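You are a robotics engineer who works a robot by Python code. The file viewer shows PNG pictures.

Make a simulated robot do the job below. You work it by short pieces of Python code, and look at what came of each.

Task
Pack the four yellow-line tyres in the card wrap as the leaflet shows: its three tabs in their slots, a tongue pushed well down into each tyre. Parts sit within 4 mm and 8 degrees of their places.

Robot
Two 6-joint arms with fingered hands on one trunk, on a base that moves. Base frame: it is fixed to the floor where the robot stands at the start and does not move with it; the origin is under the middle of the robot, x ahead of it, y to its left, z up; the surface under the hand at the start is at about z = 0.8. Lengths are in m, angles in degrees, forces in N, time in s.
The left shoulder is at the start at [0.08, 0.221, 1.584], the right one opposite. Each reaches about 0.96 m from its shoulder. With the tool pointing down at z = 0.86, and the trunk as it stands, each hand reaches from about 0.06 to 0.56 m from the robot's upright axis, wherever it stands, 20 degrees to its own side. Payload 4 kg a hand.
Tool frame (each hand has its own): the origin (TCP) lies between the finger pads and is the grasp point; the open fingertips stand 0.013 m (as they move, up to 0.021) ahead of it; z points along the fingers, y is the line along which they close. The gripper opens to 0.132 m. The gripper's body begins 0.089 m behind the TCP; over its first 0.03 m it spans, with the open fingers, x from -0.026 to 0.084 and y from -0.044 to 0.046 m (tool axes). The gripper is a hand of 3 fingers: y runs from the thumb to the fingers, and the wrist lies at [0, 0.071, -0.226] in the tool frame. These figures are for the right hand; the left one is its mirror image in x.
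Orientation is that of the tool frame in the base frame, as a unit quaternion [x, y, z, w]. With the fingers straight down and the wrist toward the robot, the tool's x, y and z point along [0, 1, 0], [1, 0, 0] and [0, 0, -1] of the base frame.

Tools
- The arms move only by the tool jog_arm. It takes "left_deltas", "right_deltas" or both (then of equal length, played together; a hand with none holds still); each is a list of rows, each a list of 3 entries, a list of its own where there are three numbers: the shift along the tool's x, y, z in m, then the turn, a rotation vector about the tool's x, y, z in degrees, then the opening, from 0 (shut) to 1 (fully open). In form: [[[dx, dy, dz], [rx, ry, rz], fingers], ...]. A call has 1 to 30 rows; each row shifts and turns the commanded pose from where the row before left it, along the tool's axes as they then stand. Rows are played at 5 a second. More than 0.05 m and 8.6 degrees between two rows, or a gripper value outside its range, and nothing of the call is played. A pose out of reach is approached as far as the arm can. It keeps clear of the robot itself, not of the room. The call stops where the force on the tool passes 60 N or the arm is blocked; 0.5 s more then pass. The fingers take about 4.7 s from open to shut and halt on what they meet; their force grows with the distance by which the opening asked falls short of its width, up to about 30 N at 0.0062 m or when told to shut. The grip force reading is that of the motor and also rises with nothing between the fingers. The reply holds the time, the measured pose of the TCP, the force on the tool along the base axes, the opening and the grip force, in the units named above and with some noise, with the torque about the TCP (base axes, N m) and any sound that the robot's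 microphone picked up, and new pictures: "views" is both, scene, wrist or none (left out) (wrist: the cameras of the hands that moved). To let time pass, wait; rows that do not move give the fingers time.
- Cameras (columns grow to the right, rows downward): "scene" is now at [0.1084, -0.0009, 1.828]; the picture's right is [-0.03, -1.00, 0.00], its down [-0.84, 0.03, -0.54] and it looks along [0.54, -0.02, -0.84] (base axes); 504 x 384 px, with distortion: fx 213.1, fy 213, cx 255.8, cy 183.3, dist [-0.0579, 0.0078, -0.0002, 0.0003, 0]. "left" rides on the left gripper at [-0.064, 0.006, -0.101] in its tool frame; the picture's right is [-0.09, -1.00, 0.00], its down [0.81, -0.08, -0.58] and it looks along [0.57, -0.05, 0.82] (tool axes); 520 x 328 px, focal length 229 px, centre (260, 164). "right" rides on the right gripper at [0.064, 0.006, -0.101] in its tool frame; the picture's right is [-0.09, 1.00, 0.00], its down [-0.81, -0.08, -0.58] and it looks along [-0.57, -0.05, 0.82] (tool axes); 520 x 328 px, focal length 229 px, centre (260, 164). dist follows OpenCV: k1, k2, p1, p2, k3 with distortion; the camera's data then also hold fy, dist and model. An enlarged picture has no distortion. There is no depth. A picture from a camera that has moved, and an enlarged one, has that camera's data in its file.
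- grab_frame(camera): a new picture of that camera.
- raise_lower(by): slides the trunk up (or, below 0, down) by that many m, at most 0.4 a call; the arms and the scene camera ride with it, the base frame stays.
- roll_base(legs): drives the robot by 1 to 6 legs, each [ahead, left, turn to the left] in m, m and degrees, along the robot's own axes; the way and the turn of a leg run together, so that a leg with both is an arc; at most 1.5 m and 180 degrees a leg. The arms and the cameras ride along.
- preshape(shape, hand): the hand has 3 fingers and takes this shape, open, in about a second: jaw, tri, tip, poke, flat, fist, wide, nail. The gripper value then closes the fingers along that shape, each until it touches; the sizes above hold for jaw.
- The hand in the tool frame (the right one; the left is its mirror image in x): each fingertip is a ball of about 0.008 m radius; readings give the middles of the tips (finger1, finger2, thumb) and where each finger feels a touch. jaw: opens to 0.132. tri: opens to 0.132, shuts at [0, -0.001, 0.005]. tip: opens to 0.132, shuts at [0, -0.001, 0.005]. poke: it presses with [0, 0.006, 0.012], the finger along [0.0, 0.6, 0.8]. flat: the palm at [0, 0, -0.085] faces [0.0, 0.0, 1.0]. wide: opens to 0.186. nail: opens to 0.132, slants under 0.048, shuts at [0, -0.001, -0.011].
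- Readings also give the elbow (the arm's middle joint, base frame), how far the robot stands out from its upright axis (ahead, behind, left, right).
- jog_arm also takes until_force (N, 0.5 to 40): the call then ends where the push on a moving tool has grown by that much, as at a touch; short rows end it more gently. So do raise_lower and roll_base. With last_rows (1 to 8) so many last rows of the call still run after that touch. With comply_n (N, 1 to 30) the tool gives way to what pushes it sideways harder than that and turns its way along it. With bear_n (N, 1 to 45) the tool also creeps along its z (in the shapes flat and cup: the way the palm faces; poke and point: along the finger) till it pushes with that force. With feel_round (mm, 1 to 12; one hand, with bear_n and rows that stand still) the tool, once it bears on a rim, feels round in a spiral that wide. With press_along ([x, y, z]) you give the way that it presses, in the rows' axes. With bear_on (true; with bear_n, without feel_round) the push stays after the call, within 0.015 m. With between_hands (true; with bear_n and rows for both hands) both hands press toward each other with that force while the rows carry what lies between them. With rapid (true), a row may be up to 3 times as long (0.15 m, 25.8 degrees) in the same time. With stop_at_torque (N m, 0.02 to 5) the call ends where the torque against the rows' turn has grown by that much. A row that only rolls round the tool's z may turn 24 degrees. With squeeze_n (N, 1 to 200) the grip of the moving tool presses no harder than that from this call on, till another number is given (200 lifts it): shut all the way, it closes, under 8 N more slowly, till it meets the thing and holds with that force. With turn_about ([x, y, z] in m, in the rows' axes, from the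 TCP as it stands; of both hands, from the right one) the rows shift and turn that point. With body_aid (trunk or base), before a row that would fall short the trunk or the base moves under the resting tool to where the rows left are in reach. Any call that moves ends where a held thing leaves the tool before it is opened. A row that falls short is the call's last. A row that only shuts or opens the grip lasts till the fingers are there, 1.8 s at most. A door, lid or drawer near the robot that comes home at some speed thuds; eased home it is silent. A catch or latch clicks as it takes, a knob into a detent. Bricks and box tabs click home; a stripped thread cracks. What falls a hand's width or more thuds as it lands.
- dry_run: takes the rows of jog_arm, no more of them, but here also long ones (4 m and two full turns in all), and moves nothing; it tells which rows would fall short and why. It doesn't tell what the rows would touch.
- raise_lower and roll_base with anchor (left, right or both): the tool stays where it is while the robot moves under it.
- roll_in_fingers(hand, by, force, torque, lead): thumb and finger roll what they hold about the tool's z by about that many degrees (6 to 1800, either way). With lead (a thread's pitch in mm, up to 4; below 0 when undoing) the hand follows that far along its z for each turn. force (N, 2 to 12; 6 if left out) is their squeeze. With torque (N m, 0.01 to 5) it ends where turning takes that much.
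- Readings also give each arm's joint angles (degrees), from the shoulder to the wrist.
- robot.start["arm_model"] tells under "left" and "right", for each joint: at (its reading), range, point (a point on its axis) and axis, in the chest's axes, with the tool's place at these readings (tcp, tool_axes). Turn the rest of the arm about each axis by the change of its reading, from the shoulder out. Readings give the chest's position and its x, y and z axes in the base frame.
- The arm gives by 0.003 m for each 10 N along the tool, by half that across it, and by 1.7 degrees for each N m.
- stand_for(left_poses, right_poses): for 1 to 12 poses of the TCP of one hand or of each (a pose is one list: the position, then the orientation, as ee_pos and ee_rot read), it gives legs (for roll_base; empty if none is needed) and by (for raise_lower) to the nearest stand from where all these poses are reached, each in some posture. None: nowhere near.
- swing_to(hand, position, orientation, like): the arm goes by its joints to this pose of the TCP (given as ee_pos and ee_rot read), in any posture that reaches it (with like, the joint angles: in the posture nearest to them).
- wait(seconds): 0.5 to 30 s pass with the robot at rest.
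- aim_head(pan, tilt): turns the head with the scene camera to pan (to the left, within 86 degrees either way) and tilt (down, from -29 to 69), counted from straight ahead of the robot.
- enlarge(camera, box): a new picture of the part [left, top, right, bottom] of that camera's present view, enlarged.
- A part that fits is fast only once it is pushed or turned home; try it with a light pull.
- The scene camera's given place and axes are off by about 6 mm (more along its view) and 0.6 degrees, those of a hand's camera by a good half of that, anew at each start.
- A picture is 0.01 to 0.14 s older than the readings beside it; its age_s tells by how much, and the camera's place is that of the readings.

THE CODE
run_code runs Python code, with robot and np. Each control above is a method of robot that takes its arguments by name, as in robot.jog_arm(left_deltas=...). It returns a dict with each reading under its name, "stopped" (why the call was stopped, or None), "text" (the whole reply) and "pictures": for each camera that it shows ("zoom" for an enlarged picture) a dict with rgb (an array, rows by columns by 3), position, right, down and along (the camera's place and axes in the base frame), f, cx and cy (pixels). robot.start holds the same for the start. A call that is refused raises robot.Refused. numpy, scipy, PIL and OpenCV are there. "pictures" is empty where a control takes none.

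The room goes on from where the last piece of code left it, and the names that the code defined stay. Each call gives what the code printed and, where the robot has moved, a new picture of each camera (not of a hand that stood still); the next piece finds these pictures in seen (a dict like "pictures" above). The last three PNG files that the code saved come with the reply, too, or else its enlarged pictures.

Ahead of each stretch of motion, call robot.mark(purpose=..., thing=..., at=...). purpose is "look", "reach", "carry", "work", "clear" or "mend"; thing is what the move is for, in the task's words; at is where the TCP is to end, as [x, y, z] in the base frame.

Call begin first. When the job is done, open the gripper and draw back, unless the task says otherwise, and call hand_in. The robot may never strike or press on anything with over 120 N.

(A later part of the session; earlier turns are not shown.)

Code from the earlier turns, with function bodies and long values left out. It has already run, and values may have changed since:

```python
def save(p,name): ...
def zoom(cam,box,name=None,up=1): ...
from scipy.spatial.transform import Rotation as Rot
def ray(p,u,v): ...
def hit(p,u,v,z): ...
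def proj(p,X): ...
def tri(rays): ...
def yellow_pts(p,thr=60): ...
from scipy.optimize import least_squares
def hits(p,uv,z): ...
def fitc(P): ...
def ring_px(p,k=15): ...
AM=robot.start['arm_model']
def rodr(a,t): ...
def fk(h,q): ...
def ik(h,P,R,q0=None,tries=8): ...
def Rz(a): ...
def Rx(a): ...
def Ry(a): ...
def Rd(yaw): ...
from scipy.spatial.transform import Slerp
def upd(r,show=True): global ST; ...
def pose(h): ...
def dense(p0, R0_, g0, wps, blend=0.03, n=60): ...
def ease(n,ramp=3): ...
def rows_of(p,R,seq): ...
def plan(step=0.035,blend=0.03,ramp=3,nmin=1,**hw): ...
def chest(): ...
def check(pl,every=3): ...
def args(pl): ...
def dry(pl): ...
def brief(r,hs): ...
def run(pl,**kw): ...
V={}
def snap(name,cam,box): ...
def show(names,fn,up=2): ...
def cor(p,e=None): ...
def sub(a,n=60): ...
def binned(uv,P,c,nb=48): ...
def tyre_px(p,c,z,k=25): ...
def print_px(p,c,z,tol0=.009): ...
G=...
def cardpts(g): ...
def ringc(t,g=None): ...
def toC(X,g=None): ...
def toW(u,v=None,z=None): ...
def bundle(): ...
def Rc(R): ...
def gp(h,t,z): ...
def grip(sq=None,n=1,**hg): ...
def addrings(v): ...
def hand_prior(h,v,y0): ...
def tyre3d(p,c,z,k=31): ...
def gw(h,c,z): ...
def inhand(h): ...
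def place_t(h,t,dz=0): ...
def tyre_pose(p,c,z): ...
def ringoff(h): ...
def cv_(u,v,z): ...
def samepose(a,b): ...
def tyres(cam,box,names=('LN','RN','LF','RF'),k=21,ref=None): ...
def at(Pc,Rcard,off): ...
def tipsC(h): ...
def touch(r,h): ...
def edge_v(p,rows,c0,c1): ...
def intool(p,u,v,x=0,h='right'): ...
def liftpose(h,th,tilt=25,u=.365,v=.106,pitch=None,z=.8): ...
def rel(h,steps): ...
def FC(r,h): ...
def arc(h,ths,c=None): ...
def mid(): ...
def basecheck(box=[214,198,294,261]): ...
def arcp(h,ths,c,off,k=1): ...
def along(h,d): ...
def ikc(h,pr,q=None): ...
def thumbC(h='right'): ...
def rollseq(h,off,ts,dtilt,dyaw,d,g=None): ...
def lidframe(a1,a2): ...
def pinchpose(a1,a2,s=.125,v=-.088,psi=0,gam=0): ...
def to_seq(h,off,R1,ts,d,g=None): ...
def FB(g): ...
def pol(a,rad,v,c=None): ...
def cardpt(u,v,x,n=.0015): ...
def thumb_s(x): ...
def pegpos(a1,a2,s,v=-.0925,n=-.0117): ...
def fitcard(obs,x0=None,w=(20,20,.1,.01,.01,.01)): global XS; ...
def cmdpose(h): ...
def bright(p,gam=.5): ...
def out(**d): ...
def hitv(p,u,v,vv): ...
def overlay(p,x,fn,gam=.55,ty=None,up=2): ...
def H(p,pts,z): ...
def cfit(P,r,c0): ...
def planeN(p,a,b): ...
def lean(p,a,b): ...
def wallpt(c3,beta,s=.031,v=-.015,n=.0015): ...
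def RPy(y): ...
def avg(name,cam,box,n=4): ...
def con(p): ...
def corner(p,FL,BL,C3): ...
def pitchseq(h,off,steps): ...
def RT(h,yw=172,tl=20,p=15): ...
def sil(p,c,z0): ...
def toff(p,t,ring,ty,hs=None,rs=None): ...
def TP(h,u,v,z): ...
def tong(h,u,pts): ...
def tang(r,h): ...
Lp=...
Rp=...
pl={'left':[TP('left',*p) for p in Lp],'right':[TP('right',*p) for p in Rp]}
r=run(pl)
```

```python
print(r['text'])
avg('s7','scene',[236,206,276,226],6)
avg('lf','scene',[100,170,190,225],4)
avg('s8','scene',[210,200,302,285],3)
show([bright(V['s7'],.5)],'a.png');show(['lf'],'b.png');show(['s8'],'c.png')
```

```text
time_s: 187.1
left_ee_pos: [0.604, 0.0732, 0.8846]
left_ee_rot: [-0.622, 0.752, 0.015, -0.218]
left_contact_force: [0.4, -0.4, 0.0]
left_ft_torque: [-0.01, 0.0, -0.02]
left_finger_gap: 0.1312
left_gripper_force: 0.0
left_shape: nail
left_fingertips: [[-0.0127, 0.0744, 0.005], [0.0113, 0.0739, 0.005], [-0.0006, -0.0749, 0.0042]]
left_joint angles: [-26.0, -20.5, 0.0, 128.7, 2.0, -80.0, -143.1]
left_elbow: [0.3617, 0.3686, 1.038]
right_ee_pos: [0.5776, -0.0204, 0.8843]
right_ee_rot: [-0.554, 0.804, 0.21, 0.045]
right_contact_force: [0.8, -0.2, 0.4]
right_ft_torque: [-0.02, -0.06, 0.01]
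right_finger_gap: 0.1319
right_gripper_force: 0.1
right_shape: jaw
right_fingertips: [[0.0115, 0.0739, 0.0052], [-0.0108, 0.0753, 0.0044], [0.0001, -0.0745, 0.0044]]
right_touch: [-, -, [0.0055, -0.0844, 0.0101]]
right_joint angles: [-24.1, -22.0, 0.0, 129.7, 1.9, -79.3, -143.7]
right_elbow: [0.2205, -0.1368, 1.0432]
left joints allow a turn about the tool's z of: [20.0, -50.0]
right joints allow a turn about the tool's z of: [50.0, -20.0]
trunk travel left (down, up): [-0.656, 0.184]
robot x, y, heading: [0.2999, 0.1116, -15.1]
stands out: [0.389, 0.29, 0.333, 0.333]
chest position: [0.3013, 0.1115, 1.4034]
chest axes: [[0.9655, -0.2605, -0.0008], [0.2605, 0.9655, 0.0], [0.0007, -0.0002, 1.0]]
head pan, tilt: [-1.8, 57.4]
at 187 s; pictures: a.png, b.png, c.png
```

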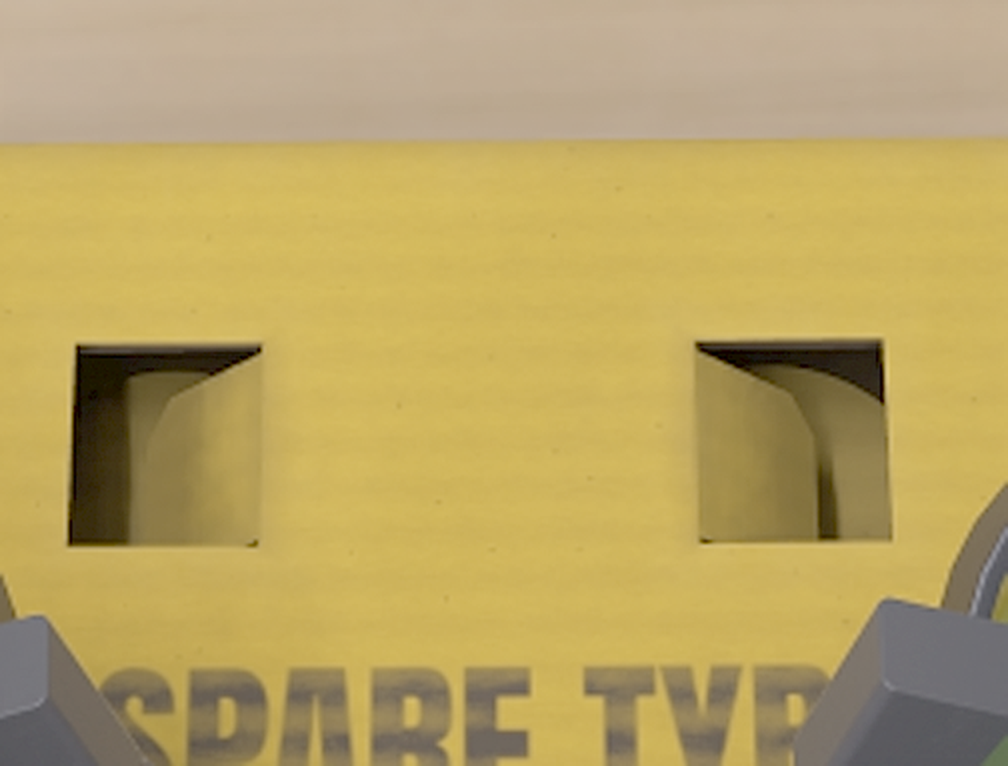

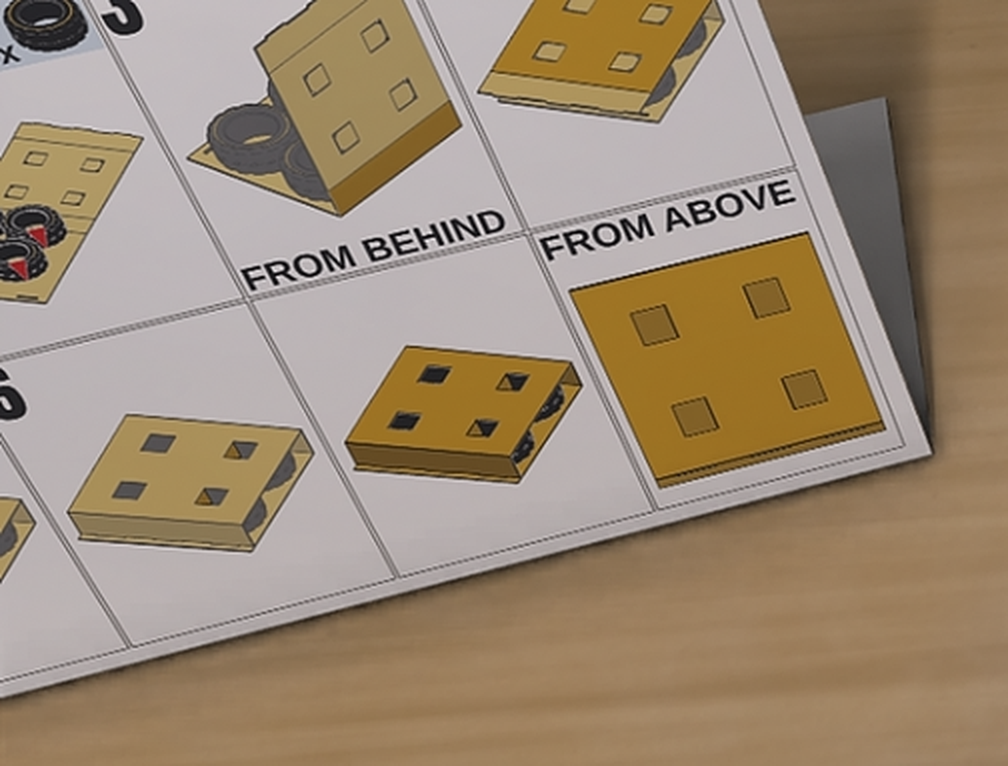

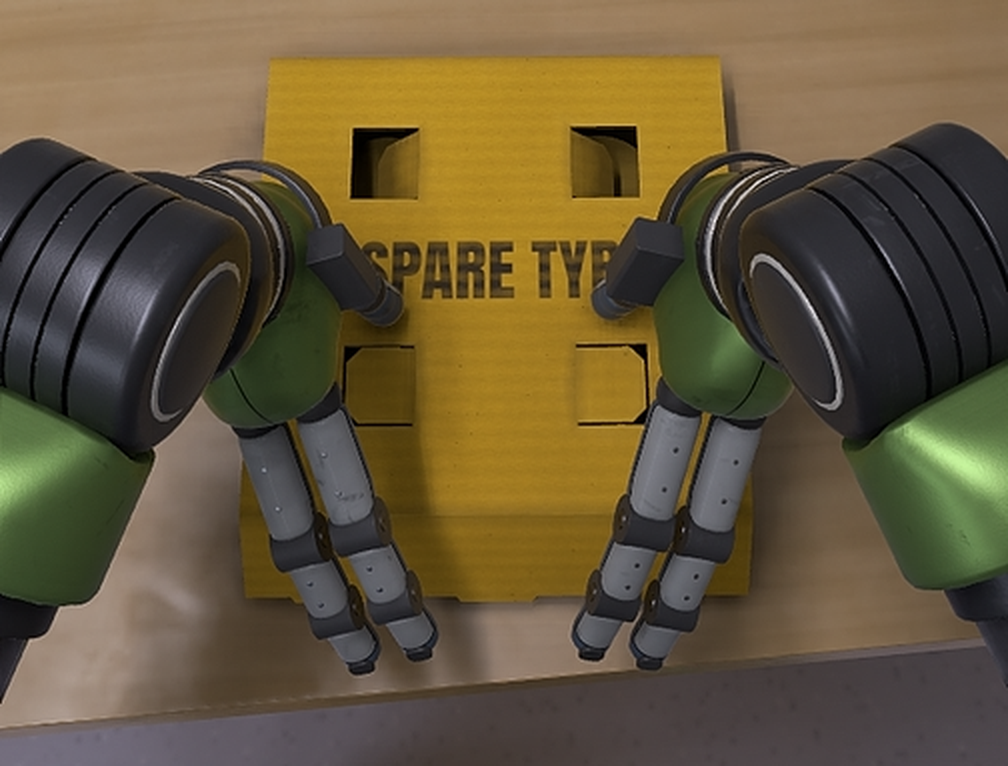

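```python
avg('r1','right',[0,0,330,208],4);avg('l1','left',[190,0,520,208],4)
avg('r2','right',[60,0,200,60],4)
show([bright(V['r1'],.7)],'a.png');show([bright(V['l1'],.7)],'b.png');show([bright(V['r2'],.55)],'c.png')
print(H(V['s8'],[(270,57),(720,57),(353,128),(419,128),(417,198),(350,198),(570,126),(637,126),(640,197),(572,197)],.848))
print(H(V['s8'],[(414,346),(413,425),(576,344),(646,344),(579,426),(240,516),(752,516)],.848))
```

```text
[[ 0.1955  0.1003]
 [ 0.1897 -0.1119]
 [ 0.1582  0.0605]
 [ 0.1574  0.03  ]
 [ 0.1231  0.031 ]
 [ 0.124   0.0613]
 [ 0.1565 -0.0397]
 [ 0.1556 -0.0706]
 [ 0.1209 -0.0698]
 [ 0.1217 -0.039 ]]
[[ 0.0553  0.0324]
 [ 0.0214  0.0328]
 [ 0.0543 -0.0378]
 [ 0.0535 -0.068 ]
 [ 0.0191 -0.0374]
 [-0.014   0.1042]
 [-0.0195 -0.107 ]]
at 187 s; pictures: a.png, b.png, c.png
```

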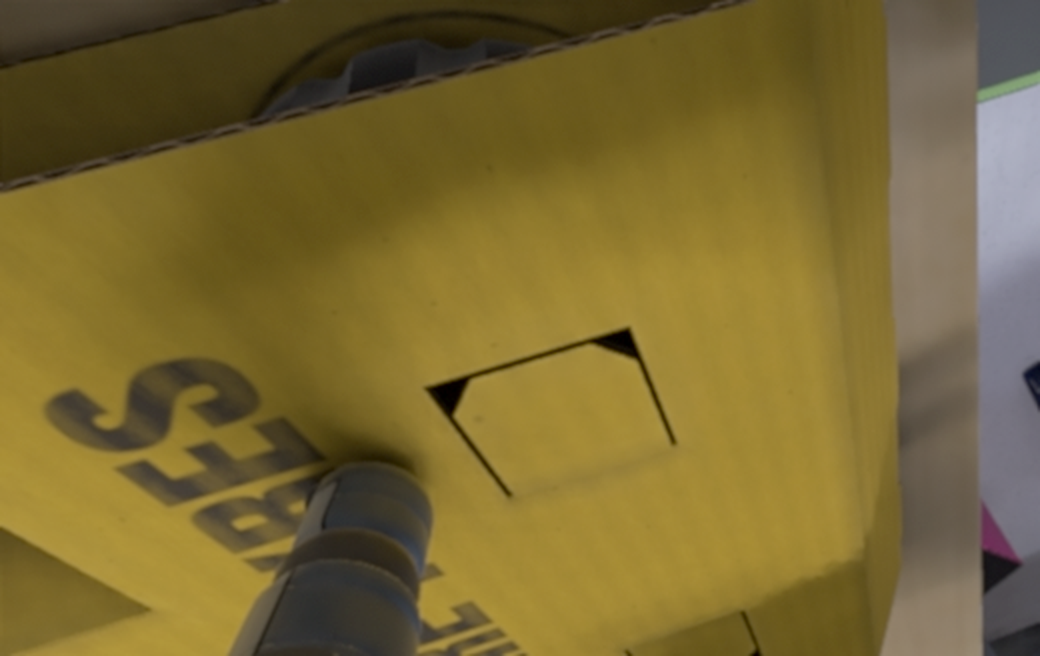

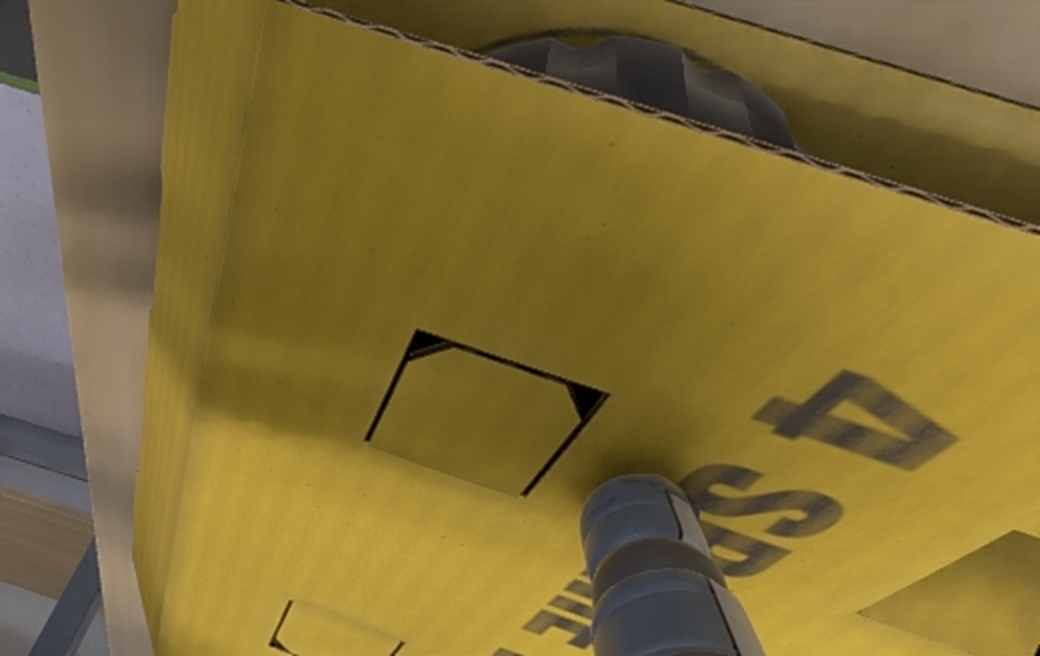

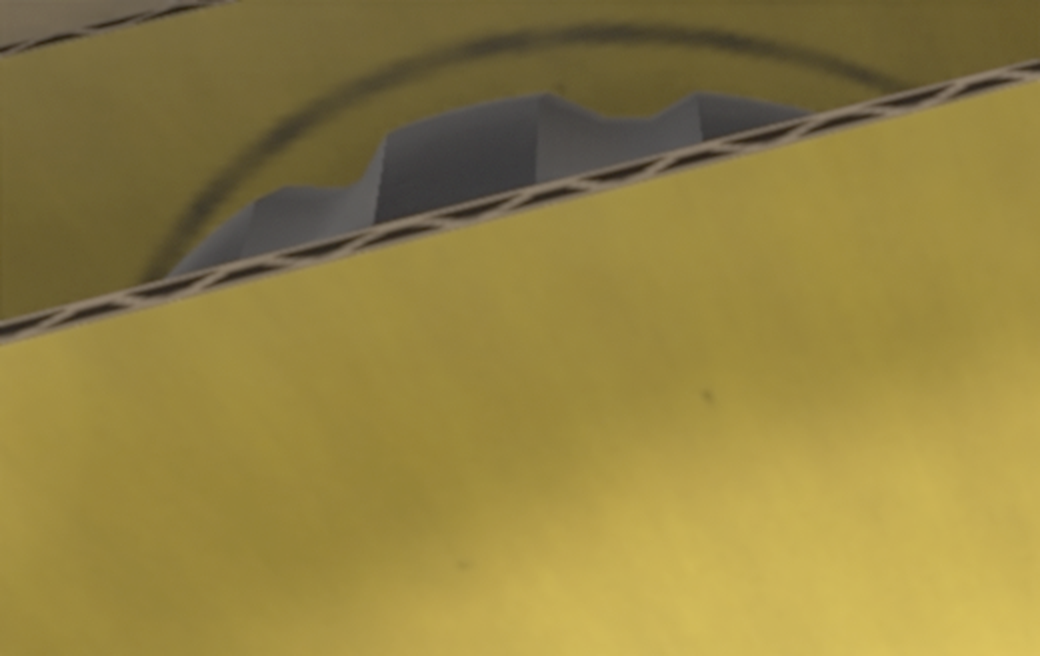

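```python
import types
g_=dict(globals())
print([k for k,v in g_.items() if isinstance(v,types.FunctionType)])
print(list(V.keys()))
for k,v in g_.items():
    if k.startswith('_') or k in('V','ST','seen','robot','g_'):continue
    if isinstance(v,(float,int)) or (isinstance(v,np.ndarray) and v.size<=9): print(k,np.round(v,4).tolist() if isinstance(v,np.ndarray) else v,end=' | ')
```

```text
['save', 'zoom', 'ray', 'hit', 'proj', 'tri', 'yellow_pts', 'least_squares', 'hits', 'fitc', 'ring_px', 'rodr', 'fk', 'ik', 'Rz', 'Rx', 'Ry', 'Rd', 'upd', 'pose', 'dense', 'ease', 'rows_of', 'plan', 'chest', 'check', 'args', 'dry', 'brief', 'run', 'snap', 'show', 'cor', 'sub', 'binned', 'tyre_px', 'print_px', 'cardpts', 'ringc', 'toC', 'toW', 'bundle', 'Rc', 'gp', 'grip', 'inhand', 'addrings', 'hand_prior', 'tyre3d', 'gw', 'place_t', 'tyre_pose', 'ringoff', 'cv_', 'samepose', 'tyres', 'at', 'tipsC', 'touch', 'edge_v', 'intool', 'liftpose', 'nailC', 'rel', 'FC', 'arc', 'mid', 'basecheck', 'f', 'arcp', 'along', 'ikc', 'thumbC', 'rollseq', 'lidframe', 'pinchpose', 'to_seq', 'FB', 'pol', 'cardpt', 'fitcard', 'thumb_s', 'pegpos', 'cmdpose', 'bright', 'out', 'hitv', 'overlay', 'H', 'cfit', 'planeN', 'lean', 'wallpt', 'RPy', 'avg', 'con', 'corner', 'pitchseq', 'RT', 'fl', 'fr', 'sil', 'toff', 'TP', 'tong', 'tang']
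['s0A', 's0B', 's1A', 's1B', 's1RF', 's1LF', 's1RN', 'r1A', 'r1B', 'l1A', 'l1B', 'l1RF', 's2A', 's2B', 's2RF', 's2LF', 's2RN', 'l2A', 'l2B', 'l2LF', 'r2A', 'r2RF', 'l2E', 's0RN', 's0RF', 's0LF', 's0LN', 'r3RF', 'l3LF', 'l3A', 'r3A', 'tmp', 'r4A', 'r4B', 'r4T', 'l4T', 'l5A', 'l6LF', 'r6RF', 'r6RN', 'r6X', 'l7A', 'l7S', 'tmp2', 'l8LN', 'tmp3', 'sT', 'tmp4', 'tmp5', 'tmp6', 'tmp7', 'sLF', 'sRF', 'sLN', 'sRN', 'hR', 'hR2', 'l0', 'r0', 's0', 's1', 's2', 'rf1', 'lf1', 's3', 'rf2', 'lf2', 's4', 's5', 's6', 's7', 'lf', 's8', 'r1', 'l1', 'r2']
u 0.176 | R0 [[0.0, 1.0, 0.0], [1.0, 0.0, 0.0], [0.0, 0.0, -1.0]] | O0 [0.599, 0.028, 0.0] | H0 -15.3 | su -0.38 | cz 1.33 | P [0.6851, -0.0626, 0.9009] | R [[-0.3816, -0.9121, -0.1499], [-0.8705, 0.3001, 0.39], [-0.3107, 0.2793, -0.9085]] | e 1.0258734162417417e-08 | tgt [0.6306, 0.0528, 0.833] | p0 [0.9718, 0.0181, 0.8516] | X [-0.0007, -0.0387, -0.0135] | LF2 [0.9768, 0.1283] | off [0.0016, -0.0014] | tl 60 | Rl [[0.2438, -0.9698, 0.0], [-0.9698, -0.2438, 0.0], [0.0, 0.0, -1.0]] | sc [[0.0078, 0.0864], [0.0124, 0.0864], [0.0124, 0.0496], [0.0078, 0.0496]] | TH [0.0, -0.0275, -0.0115] | Rn [[-1.0, 0.0, 0.0], [0.0, 0.9781, 0.2079], [0.0, 0.2079, -0.9781]] | i 29 | top [1.0615, -0.2135, 0.8037] | NL [0.0, -0.0273, -0.001] | n0 [0.3805, -0.1179, 0.7996] | C1 [0.219, 0.0, 0.8015] | C [[0.9655, 0.2605, 0.001], [-0.2605, 0.9655, -0.0004], [-0.0011, 0.0001, 1.0]] | th 100 | Rr [[-0.167, -0.6484, 0.7428], [0.0475, -0.7578, -0.6508], [0.9848, -0.0734, 0.1574]] | TL 30 | p1 [0.9706, 0.0157, 0.8188] | R1 [[-0.7971, 0.4881, 0.3556], [0.5947, 0.5323, 0.6024], [0.1047, 0.6917, -0.7146]] | HP [0.8335, -0.0168, 0.823] | L 0.1815685461690545 | C2 [0.2627, 0.0, 0.8015] | TB [0.0, -0.0752, 0.0042] | yw 172 | z 0.85 | UN 0.385 | Rr0 [[-0.766, -0.6428, 0.0],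 [-0.6419, 0.765, 0.0523], [-0.0336, 0.0401, -0.9986]] | P0 [0.6912, 0.0375, 0.8601] | g 0.7 | gap 0.04239999999999999 | HB 0.0454 | psi 30 | a1 94.98742672474059 | a2 28.12216875478968 | Rm [[1.0, 0.0, 0.0], [0.0, -0.4226, -0.9063], [-0.0, 0.9063, -0.4226]] | Rh [[-0.2342, 0.9225, 0.3069], [0.5238, 0.3857, -0.7595], [-0.819, -0.0172, -0.5736]] | hp [0.2065, 0.0, 0.859] | zmin 0.8700505477799018 | t0 [-0.0151, -0.0121, 0.8341] | rad 0.16631277128959734 | a0 9.372702801815096 | U1 0.2173 | U2 0.2627 | U3 0.471 | U4 0.516 | W_ 0.10588361752563984 | XS [0.0029, -0.0036, 0.3598, 102.3837, 75.2286, -0.8277] | e0 [-0.0001, -0.0012, -0.0001] | s0 0.14427349020126937 | R0_ [[-0.1027, 0.9439, 0.3138], [0.3826, 0.3287, -0.8635], [-0.9182, 0.0313, -0.3949]] | T7 [0.0, -0.055, 0.004] | rn [[0.1, 0.0812], [0.095, 0.087], [0.0892, 0.0917], [0.0848, 0.094]] | c0 [0.1685, 0.0484] | du -0.003 | nn [-0.4481, 0.894] | tc [0.2138, -0.0009, 0.845] | uc 0.21429971484720944 | Pc [0.7453, -0.0391, 0.8594] | RP [[-0.983, 0.0125, 0.183], [0.1363, 0.7176, 0.683], [-0.1228, 0.6964, -0.7071]] | NC [-0.005, -0.084, 0.0103] | dR [[0.9999, 0.0017, 0.0119], [-0.0018, 1.0, 0.0053], [-0.0119, -0.0053, 0.9999]] | y 82 | Pl [0.7554, -0.0392, 0.8635] | Rl_ [[-0.0429, 0.9927, 0.1131], [0.5698, 0.1173, -0.8134], [-0.8207, 0.0296, -0.5706]] | Pr [0.6322, 0.052, 0.8725] | Rr_ [[-0.8006, 0.397, 0.4488], [0.5989, 0.5524, 0.5798], [-0.0178, 0.733, -0.68]] | Ll 1.039575757152391 | Lr 0.586522138394452 | HL 0.03 | HR -0.0395 |
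at 187 s; pictures: none, as the robot has not moved
```

```python
import linecache
fn=lambda n:globals()[n].__code__.co_filename
print([(n,fn(n)) for n in ('wallpt','RPy','avg','corner','pitchseq','RT','toff','TP')])
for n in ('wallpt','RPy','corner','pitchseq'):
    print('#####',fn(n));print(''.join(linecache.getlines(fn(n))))
```

```text
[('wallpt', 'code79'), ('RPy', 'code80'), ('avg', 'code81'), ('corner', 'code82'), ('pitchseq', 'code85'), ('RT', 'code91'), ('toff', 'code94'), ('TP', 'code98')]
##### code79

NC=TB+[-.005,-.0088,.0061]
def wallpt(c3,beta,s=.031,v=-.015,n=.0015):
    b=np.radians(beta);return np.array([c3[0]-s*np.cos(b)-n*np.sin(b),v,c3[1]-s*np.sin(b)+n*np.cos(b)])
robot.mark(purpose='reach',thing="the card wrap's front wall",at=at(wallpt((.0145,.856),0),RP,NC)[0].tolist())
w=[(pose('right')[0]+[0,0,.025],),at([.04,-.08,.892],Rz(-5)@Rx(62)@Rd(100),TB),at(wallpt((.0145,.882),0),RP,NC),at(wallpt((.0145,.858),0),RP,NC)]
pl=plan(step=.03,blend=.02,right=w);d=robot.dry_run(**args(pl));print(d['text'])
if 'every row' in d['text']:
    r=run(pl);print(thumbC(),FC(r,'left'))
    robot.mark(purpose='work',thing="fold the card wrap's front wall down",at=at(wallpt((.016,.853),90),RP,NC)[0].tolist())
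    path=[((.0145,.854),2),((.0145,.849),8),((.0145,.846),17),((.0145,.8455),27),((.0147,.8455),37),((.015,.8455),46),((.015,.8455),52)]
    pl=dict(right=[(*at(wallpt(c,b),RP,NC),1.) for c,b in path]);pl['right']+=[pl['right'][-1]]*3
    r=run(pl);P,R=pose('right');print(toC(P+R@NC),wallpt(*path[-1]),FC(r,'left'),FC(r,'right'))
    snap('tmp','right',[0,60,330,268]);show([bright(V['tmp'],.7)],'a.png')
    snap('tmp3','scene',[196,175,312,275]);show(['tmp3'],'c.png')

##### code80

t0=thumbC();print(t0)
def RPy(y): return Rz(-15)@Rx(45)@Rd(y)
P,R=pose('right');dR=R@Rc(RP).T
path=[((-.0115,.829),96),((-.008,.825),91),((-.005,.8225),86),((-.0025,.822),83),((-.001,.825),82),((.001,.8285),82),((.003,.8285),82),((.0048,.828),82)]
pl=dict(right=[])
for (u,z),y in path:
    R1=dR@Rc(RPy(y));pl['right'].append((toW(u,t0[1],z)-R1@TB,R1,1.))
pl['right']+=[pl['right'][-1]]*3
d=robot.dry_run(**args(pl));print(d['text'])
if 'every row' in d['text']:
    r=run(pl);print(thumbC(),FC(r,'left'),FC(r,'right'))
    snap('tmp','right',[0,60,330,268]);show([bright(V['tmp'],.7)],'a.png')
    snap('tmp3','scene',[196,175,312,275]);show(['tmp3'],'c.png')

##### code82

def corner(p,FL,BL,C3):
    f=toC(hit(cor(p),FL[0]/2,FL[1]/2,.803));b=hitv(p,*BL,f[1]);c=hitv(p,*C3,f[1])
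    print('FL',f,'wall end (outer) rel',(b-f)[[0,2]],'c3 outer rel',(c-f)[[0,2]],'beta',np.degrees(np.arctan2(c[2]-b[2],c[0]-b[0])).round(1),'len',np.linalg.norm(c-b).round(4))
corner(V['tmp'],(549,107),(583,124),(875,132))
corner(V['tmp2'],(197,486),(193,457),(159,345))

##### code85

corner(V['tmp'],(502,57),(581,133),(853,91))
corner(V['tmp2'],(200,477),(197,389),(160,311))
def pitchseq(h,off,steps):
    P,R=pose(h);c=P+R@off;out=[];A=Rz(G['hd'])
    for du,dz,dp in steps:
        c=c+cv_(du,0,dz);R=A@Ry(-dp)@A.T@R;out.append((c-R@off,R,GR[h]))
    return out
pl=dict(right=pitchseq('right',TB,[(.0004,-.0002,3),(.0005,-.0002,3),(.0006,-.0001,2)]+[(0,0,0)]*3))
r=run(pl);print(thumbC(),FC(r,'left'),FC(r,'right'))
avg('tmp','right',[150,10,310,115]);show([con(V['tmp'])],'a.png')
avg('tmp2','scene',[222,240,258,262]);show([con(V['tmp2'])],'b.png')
at 187 s; pictures: none, as the robot has not moved
```

```python
print(robot.start['arm_model']['right'])
avg('lf','scene',[125,175,182,212],4)
show(['lf'],'a.png');show(['s1A'],'b.png');show(['l7S'],'c.png')
```

```text
{'at': [7.52, 42.25, 0.0, 34.06, -5.35, -115.86, -8.13], 'range': [[-107.0, 107.0], [-66.0, 124.0], [0.0, 0.0], [2.0, 147.0], [-164.0, 164.0], [-115.0, 115.0], [-172.0, 172.0]], 'point': [[0.0747, -0.2221, 0.1038], [0.075, -0.2221, 0.0002], [0.1502, -0.2319, -0.0828], [0.3536, -0.2586, -0.251], [0.4503, -0.2713, -0.3135], [0.6745, -0.3008, -0.3679], [0.6298, -0.3008, -0.4217]], 'axis': [[0.0032, 0.0008, -1.0], [-0.1309, -0.9914, -0.0012], [0.0, 0.0, 0.0], [-0.1309, -0.9914, -0.0012], [0.964, -0.127, -0.2338], [-0.1088, -0.99, 0.0896], [-0.6389, 0.0006, -0.7693]], 'slides': [False, False, False, False, False, False, False], 'tcp': [0.6049, -0.3006, -0.5938], 'tool_axes': [[0.0, 1.0, 0.0008], [1.0, 0.0, 0.005],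 [0.005, 0.0008, -1.0]]}
at 187 s; pictures: a.png, b.png, c.png
```

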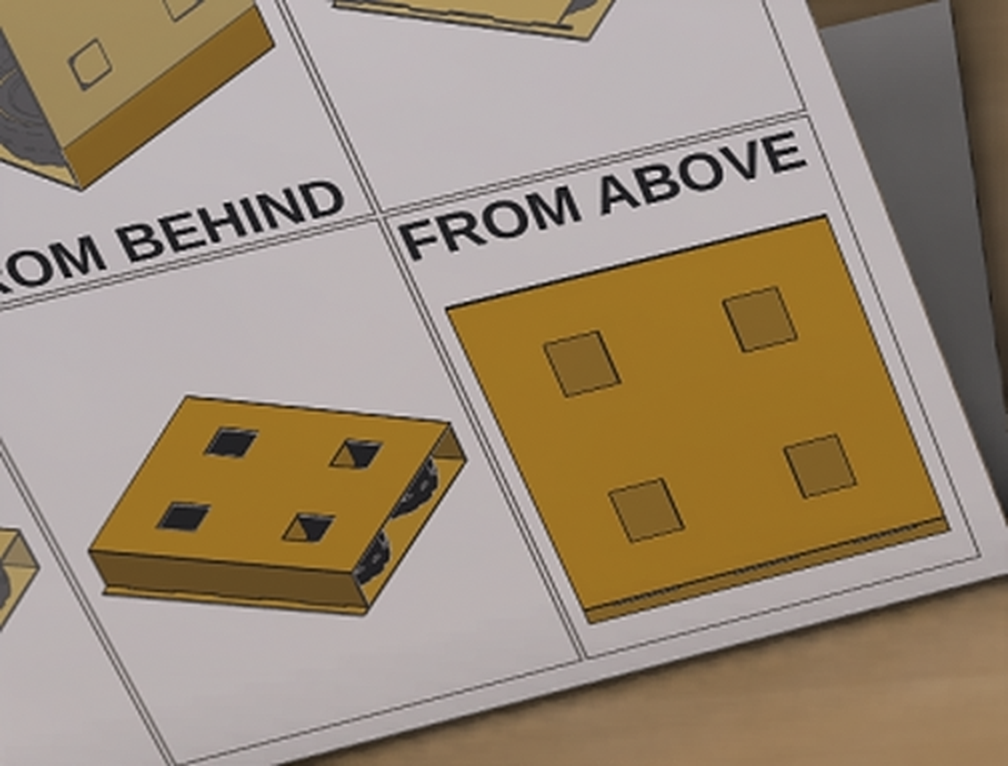

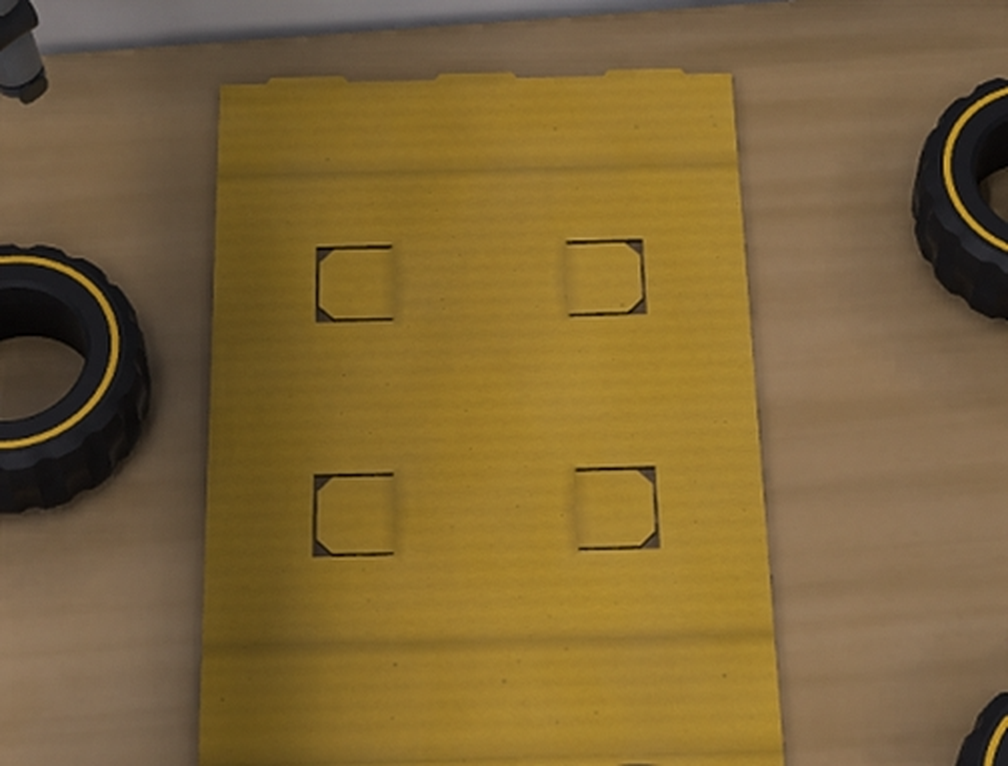

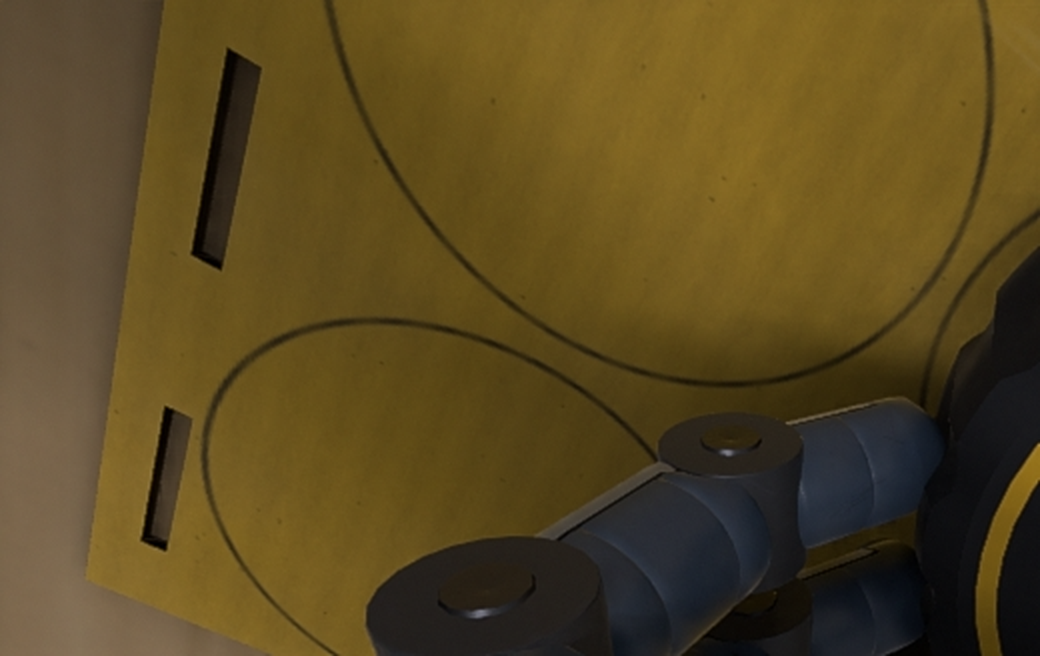

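```python
def rayC(p,u,v):
    o,d=ray(cor(p),u/2,v/2);return toC(o),d@Rz(G['hd'])
def dist_ray(X,od): 
    o,d=od;d=d/np.linalg.norm(d);w=X-o;return np.linalg.norm(w-(w@d)*d)
# front wall
for px,c in (((245,598),(-.014,.1042)),((748,594),(-.0195,-.107))):
    od=rayC(V['s8'],*px)
    e=[(dist_ray(np.array([c[0]-.044*np.cos(np.radians(b))-.0015*np.sin(np.radians(b)),c[1]+.001,.8465-.044*np.sin(np.radians(b))+.0015*np.cos(np.radians(b))]),od),b) for b in range(0,90)]
    print('wall',min(e))
# tongues
for nm,hinge,sh,tip,s in (('L',(262,352),(172,401),(148,447),1),('R',(697,349),(790,395),(814,440),-1)):
    h0=H(V['s7'],[hinge],.848)[0];o1=rayC(V['s7'],*sh);o2=rayC(V['s7'],*tip)
    ax=Rz(-1.5)
    for od,du in((o1,0),(o2,-.005)):
        o,d=od;o=ax.T@(o-np.r_[h0,.848]);d=ax.T@d;X=o+d*(du-o[0])/d[0];print(nm,X,np.hypot(X[1],X[2]),np.degrees(np.arctan2(-X[2],s*X[1])))
r=upd(robot.wait(seconds=1.0));print(r['text'])
avg('l2','left',[430,140,520,230],4);avg('r3','right',[0,140,90,230],4)
show([bright(V['l2'],.7)],'a.png');show([bright(V['r3'],.7)],'b.png')
```

```text
wall (np.float64(0.0003974437082684111), 57)
wall (np.float64(0.001231779492241689), 60)
L [ 0.      0.0157 -0.0199] 0.025337312803342102 51.624015150083395
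L [-0.005   0.02   -0.0273] 0.033850627823435585 53.84238869787774
R [ 0.     -0.0158 -0.0187] 0.024488642823485986 49.69631249992352
R [-0.005  -0.02   -0.0257] 0.03254583316747522 52.163295884130264
time_s: 188.1
left_ee_pos: [0.604, 0.0732, 0.8847]
left_ee_rot: [-0.622, 0.752, 0.015, -0.218]
left_contact_force: [0.0, 1.0, -0.3]
left_mean force: [-0.16, 0.04, 0.09]
left_ft_torque: [0.01, -0.01, -0.01]
left_finger_gap: 0.1312
left_gripper_force: 0.1
left_shape: nail
left_fingertips: [[-0.0127, 0.0744, 0.005], [0.0113, 0.0739, 0.005], [-0.0006, -0.0749, 0.0042]]
left_joint angles: [-25.9, -20.4, 0.0, 128.7, 2.0, -80.0, -143.1]
left_elbow: [0.3617, 0.3686, 1.038]
right_ee_pos: [0.5772, -0.0203, 0.8841]
right_ee_rot: [-0.554, 0.804, 0.209, 0.046]
right_contact_force: [0.4, 0.3, 0.5]
right_mean force: [0.07, -0.07, 0.75]
right_ft_torque: [0.02, -0.02, 0.02]
right_finger_gap: 0.1319
right_gripper_force: 0.1
right_shape: jaw
right_fingertips: [[0.0115, 0.0739, 0.0052], [-0.0108, 0.0753, 0.0044], [0.0001, -0.0745, 0.0044]]
right_touch: [-, -, [0.0042, -0.0848, 0.0104]]
right_joint angles: [-24.1, -22.0, 0.0, 129.7, 1.9, -79.2, -143.7]
right_elbow: [0.2164, -0.1388, 1.0412]
trunk travel left (down, up): [-0.656, 0.184]
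robot x, y, heading: [0.2999, 0.1116, -15.1]
stands out: [0.389, 0.29, 0.333, 0.333]
chest position: [0.3012, 0.1115, 1.4034]
chest axes: [[0.9655, -0.2605, -0.0007], [0.2605, 0.9655, 0.0], [0.0007, -0.0002, 1.0]]
head pan, tilt: [-1.8, 57.4]
at 188 s; pictures: scene, a.png, b.png
```

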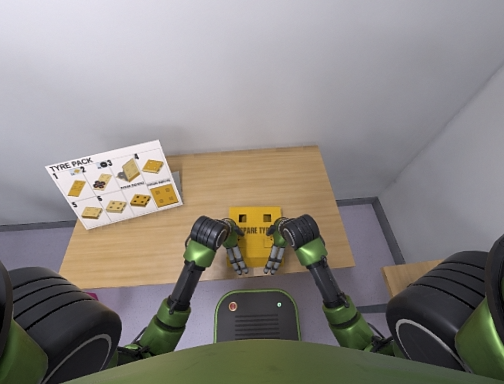

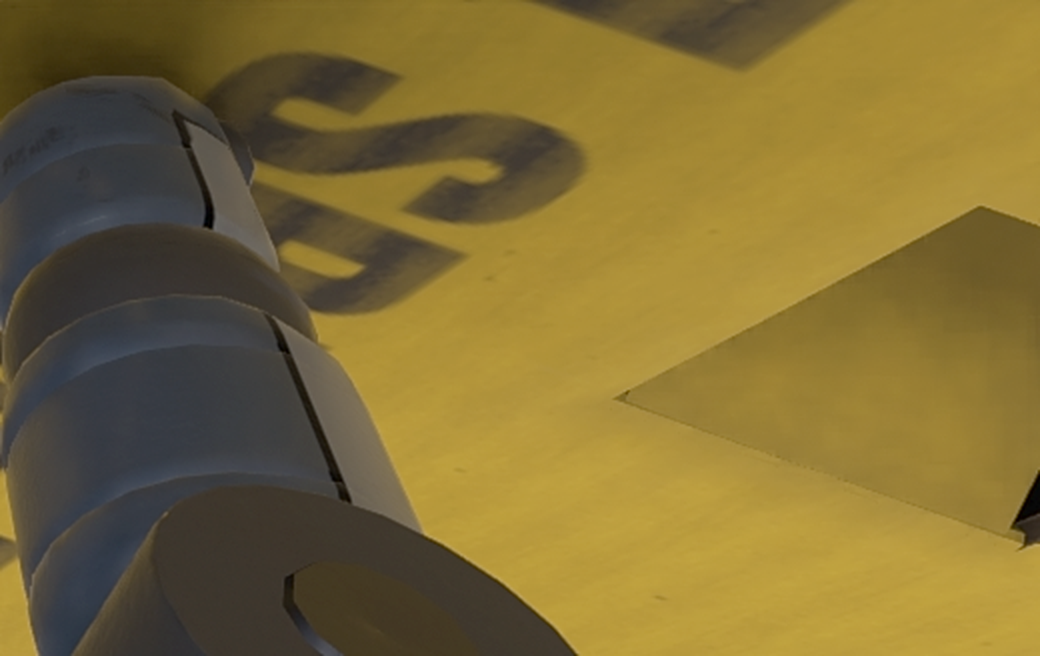

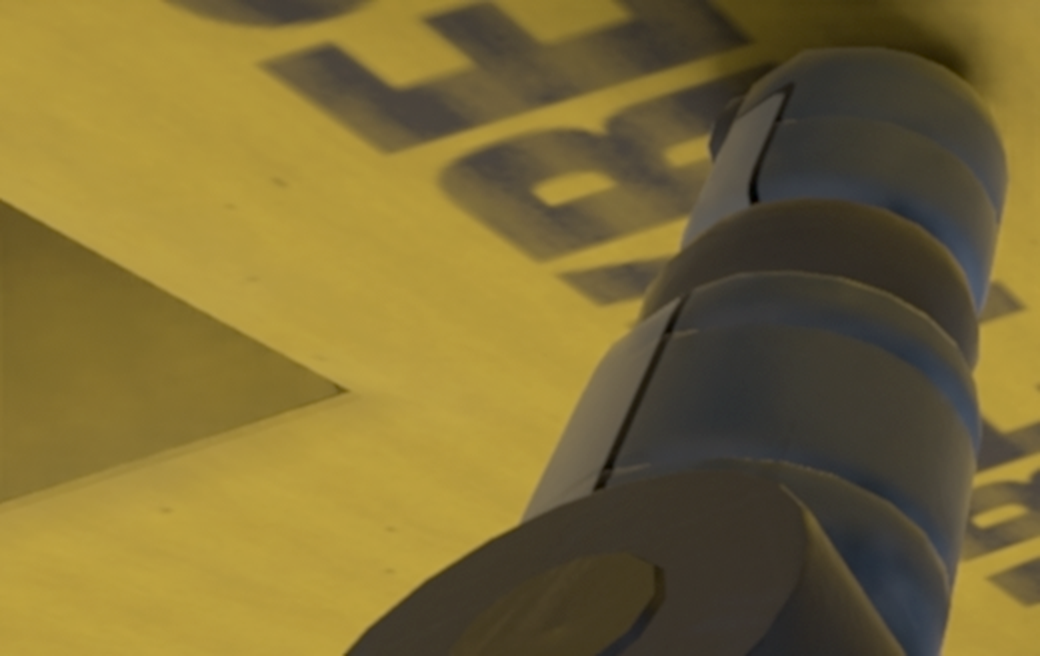

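```python
def toff2(p,ring,ty,c0,hs=.0063,rs=.0493):
    c,e=cfit(H(p,ring,.803),G['rr'],np.array(c0,float));c,e=cfit(H(p,ring,.803),G['rr'],c);T=H(p,ty,.803+hs);c2,e2=cfit(T,rs,c)
    d=T-c;print('ring',c,'off',(c2-c)*1000,'res',round(e*1000,2),round(e2*1000,2),'radial',[(int(np.degrees(np.arctan2(x[1],x[0]))),float(round((np.linalg.norm(x)-rs)*1000,1))) for x in d])
toff2(V['r2'],[(155,272),(200,213),(280,135),(370,83),(490,45),(610,32),(730,41),(830,62),(890,84)],[(175,272),(278,188),(387,135),(543,93),(697,92),(810,113)],(.037,-.055))
print('R hole',H(V['r1'],[(426,388),(631,327),(677,444),(510,497)],.849))
print('L hole',H(V['l1'],[(416,329),(610,394),(524,496),(365,440)],.850))
print('R base edge',H(V['r2'],[(0,53),(240,2)],.803),'lid edge',H(V['r2'],[(0,345),(1039,80)],.849))
avg('l3','left',[330,0,470,60],4);show([bright(V['l3'],.55)],'a.png')
print(tipsC('left'),tipsC('right'))
```

```text
ring [ 0.0384 -0.0538] off [1.4036 2.2217] res 0.12 0.19 radial [(-62, -1.2), (-73, -1.9), (-83, -2.3), (-96, -2.3), (-108, -2.5), (-117, -2.6)]
R hole [[ 0.0513 -0.0669]
 [ 0.017  -0.066 ]
 [ 0.0178 -0.0365]
 [ 0.0517 -0.0374]]
L hole [[0.0203 0.0607]
 [0.0549 0.0603]
 [0.054  0.0305]
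 [0.0199 0.0311]]
R base edge [[ 0.0639 -0.1084]
 [ 0.0489 -0.1078]] lid edge [[ 0.0556 -0.1079]
 [ 0.0028 -0.1066]]
[[-0.0774  0.0523  0.8981]
 [-0.0738  0.0297  0.9054]
 [ 0.067   0.0467  0.8587]] [[-0.0771 -0.0589  0.8969]
 [-0.0754 -0.038   0.9049]
 [ 0.0667 -0.0539  0.8588]]
at 188 s; pictures: a.png
```

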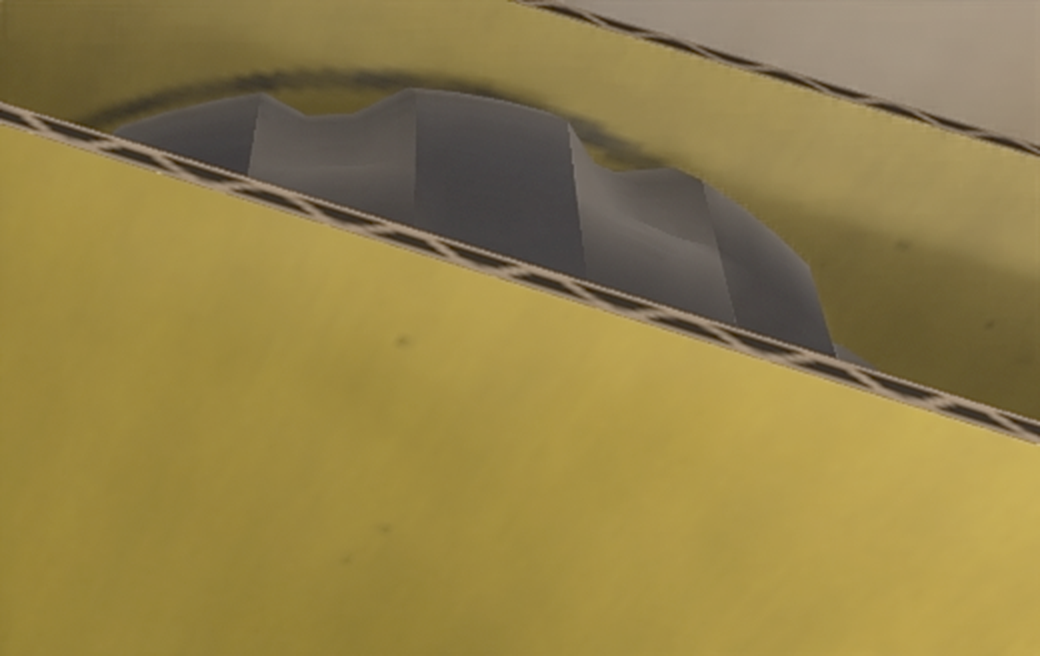

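```python
toff2(V['l3'],[(95,118),(150,100),(240,82),(330,76),(420,79),(540,110),(600,140)],[(120,130),(260,93),(408,88),(567,120),(680,168),(808,264)],(.037,.048))
print(AM['right']['range'])
# old closed-state reference: far ring vs far hole from the same camera pose
print('closed ref R hole',H(V['r0'],[(78,379),(246,323),(315,387)],.848),'L',H(V['l0'],[(774,325),(930,379),(711,385)],.850))
```

```text
ring [0.0416 0.0475] off [2.2973 0.8755] res 0.16 0.23 radial [(120, -0.5), (109, 0.2), (98, 0.5), (85, 0.8), (76, 1.2), (62, 2.0)]
[[-107.0, 107.0], [-66.0, 124.0], [0.0, 0.0], [2.0, 147.0], [-164.0, 164.0], [-115.0, 115.0], [-172.0, 172.0]]
closed ref R hole [[ 0.1872 -0.0702]
 [ 0.1529 -0.0698]
 [ 0.1529 -0.0411]] L [[0.1555 0.0578]
 [0.1906 0.0572]
 [0.1549 0.029 ]]
at 188 s; pictures: none, as the robot has not moved
```

```python
def TG(g): return np.array([0,-(g*.066+.009),.004])
def solveR(T,F,tl=15):
    def f(x):
        R=RT('right',x[0],tl,x[1]);return T+R@(FB(x[2])-TG(x[2]))-F
    s=least_squares(f,[185,-15,.8],x_scale=[10,10,.1]);return s.x
T0=np.array([.0665,-.054,.8588]);F0=np.array([-.0503,-.066,.8315])
x0=solveR(T0,F0);print(x0)
n=12;ts=ease(n,3)[0]
Pr,Rr=pose('right');Rend=Rc(RT('right',x0[0],15,x0[1]));sl=Slerp([0,1],Rot.from_matrix([Rr,Rend]))
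c0=thumbC('right');seqR=[]
for t in ts:
    g=1+(x0[2]-1)*t;R=sl(min(t,1)).as_matrix();seqR.append((toW(c0+(T0-c0)*t)-R@TG(g),R,g))
Pl,Rl_=pose('left');RL=RT('left',178,20,15);sl=Slerp([0,1],Rot.from_matrix([Rl_,Rc(RL)]))
fl,_=dense(thumbC('left'),np.eye(3),1.,[([.075,.045,.874],),([.185,.003,.876],),([.1935,0,.864],)],.012)
seqL=[]
for t in ts:
    g=1-.45*t;R=sl(min(t,1)).as_matrix();seqL.append((toW(fl(t)[0])-R@TG(g),R,g))
pl=dict(left=seqL,right=seqR);check(pl,4)
print(robot.dry_run(**args(pl))['text'])
for h in pl:
    P,R,g=pl[h][-1];s=1 if h=='right' else -1
    print(h,[toC(P+R@np.array(o)) for o in (TG(g),FB(g),FB(g)*[-1,1,1],[s*.064,.006,-.101],[0,.071,-.226])])
```

```text
[183.1904 -10.7835   0.7799]
left 0 [0.6071 0.0722 0.8885] [ -25.  -19.  128.    3.  -81. -144.] 0.0
left 4 [0.6568 0.0439 0.8959] [ -23.  -10.  122.    5.  -83. -148.] 0.0
left 8 [0.7161 0.0068 0.8928] [ -22.   -0.  111.    7.  -81. -151.] 0.0
left 11 [ 0.7411 -0.0084  0.8792] [ -21.    3.  104.    7.  -78. -153.] 0.0
right 0 [ 0.5774 -0.0204  0.8826] [ -24.  -22.  129.    1.  -78. -144.] 0.0
right 4 [ 0.5789 -0.0217  0.8692] [ -30.  -28.  130.   -7.  -65. -140.] 0.0
right 8 [ 0.5831 -0.0242  0.8564] [ -37.  -33.  129.  -21.  -52. -130.] 0.0
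right 11 [ 0.586  -0.0258  0.8508] [ -41.  -34.  127.  -30.  -47. -123.] 0.0
every row is in reach
left fingertips at the last pose, as now bent (base frame): [[0.676, 0.024, 0.889], [0.67, 0.002, 0.897], [0.81, -0.035, 0.856]]
right fingertips at the last pose, as now bent (base frame): [[0.516, -0.017, 0.829], [0.52, 0.006, 0.834], [0.659, -0.045, 0.861]]
left [array([ 0.1935, -0.    ,  0.864 ]), array([ 0.1072, -0.0066,  0.8899]), array([0.1063, 0.016 , 0.8819]), array([0.169 , 0.0978, 0.9511]), array([0.1408, 0.0825, 1.1024])]
right [array([ 0.0665, -0.054 ,  0.8588]), array([-0.0503, -0.066 ,  0.8315]), array([-0.0516, -0.0428,  0.8375]), array([-0.0148, -0.143 ,  0.9296]), array([-0.1055, -0.1132,  1.0514])]
at 188 s; pictures: scene
```

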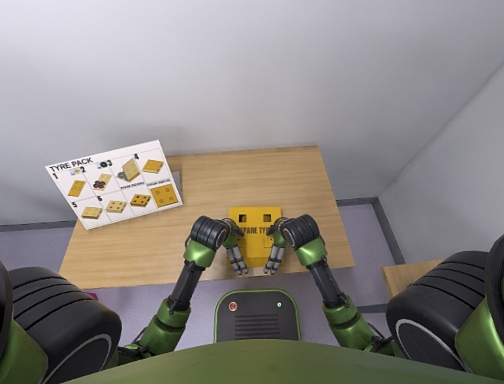

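```python
robot.mark(purpose='mend',thing="the card wrap's front wall, whose tabs came out",at=list(map(float,pl['right'][-1][0])))
r=run(pl)
def st():
    for h in ('left','right'):print(h,tipsC(h).tolist() if 0 else np.round(tipsC(h),4).tolist(),'F',FC(r,h))
st()
avg('tmp3','scene',[210,200,302,285],2);avg('tmp','right',[190,0,520,208],3);avg('tmp2','left',[220,40,520,230],2)
show([bright(V['tmp'],.7)],'a.png');show([bright(V['tmp2'],.7)],'b.png');show(['tmp3'],'c.png')
```

```text
left pos [ 0.742  -0.0095  0.8791] F [0.2, -1.0, -0.3] T [0.0, 0.0, -0.01] gap 0.0719 gf 0.1 q [-21.2, 3.1, 0.0, 105.2, 7.3, -78.2, -153.0]
right pos [ 0.587  -0.0269  0.8506] F [-0.7, 0.7, 0.2] T [-0.01, -0.02, 0.02] gap 0.1011 gf 0.1 q [-41.8, -34.6, 0.0, 127.4, -30.7, -47.9, -122.2]
  > right_touch: [-, -, [0.002, -0.0586, 0.0122]]
  > left joints allow a turn about the tool's z of: [10.0, -70.0]
  > right joints allow a turn about the tool's z of: [90.0, -20.0]
left [[0.1098, 0.0154, 0.8806], [0.1104, -0.0078, 0.889], [0.1925, -0.0004, 0.8646]] F [ 0.4661 -0.9071 -0.3   ]
right [[-0.0487, -0.0667, 0.8319], [-0.0505, -0.0437, 0.838], [0.0666, -0.055, 0.8578]] F [-0.8649  0.4816  0.2   ]
at 191 s; pictures: scene, right, left, a.png, b.png, c.png
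```

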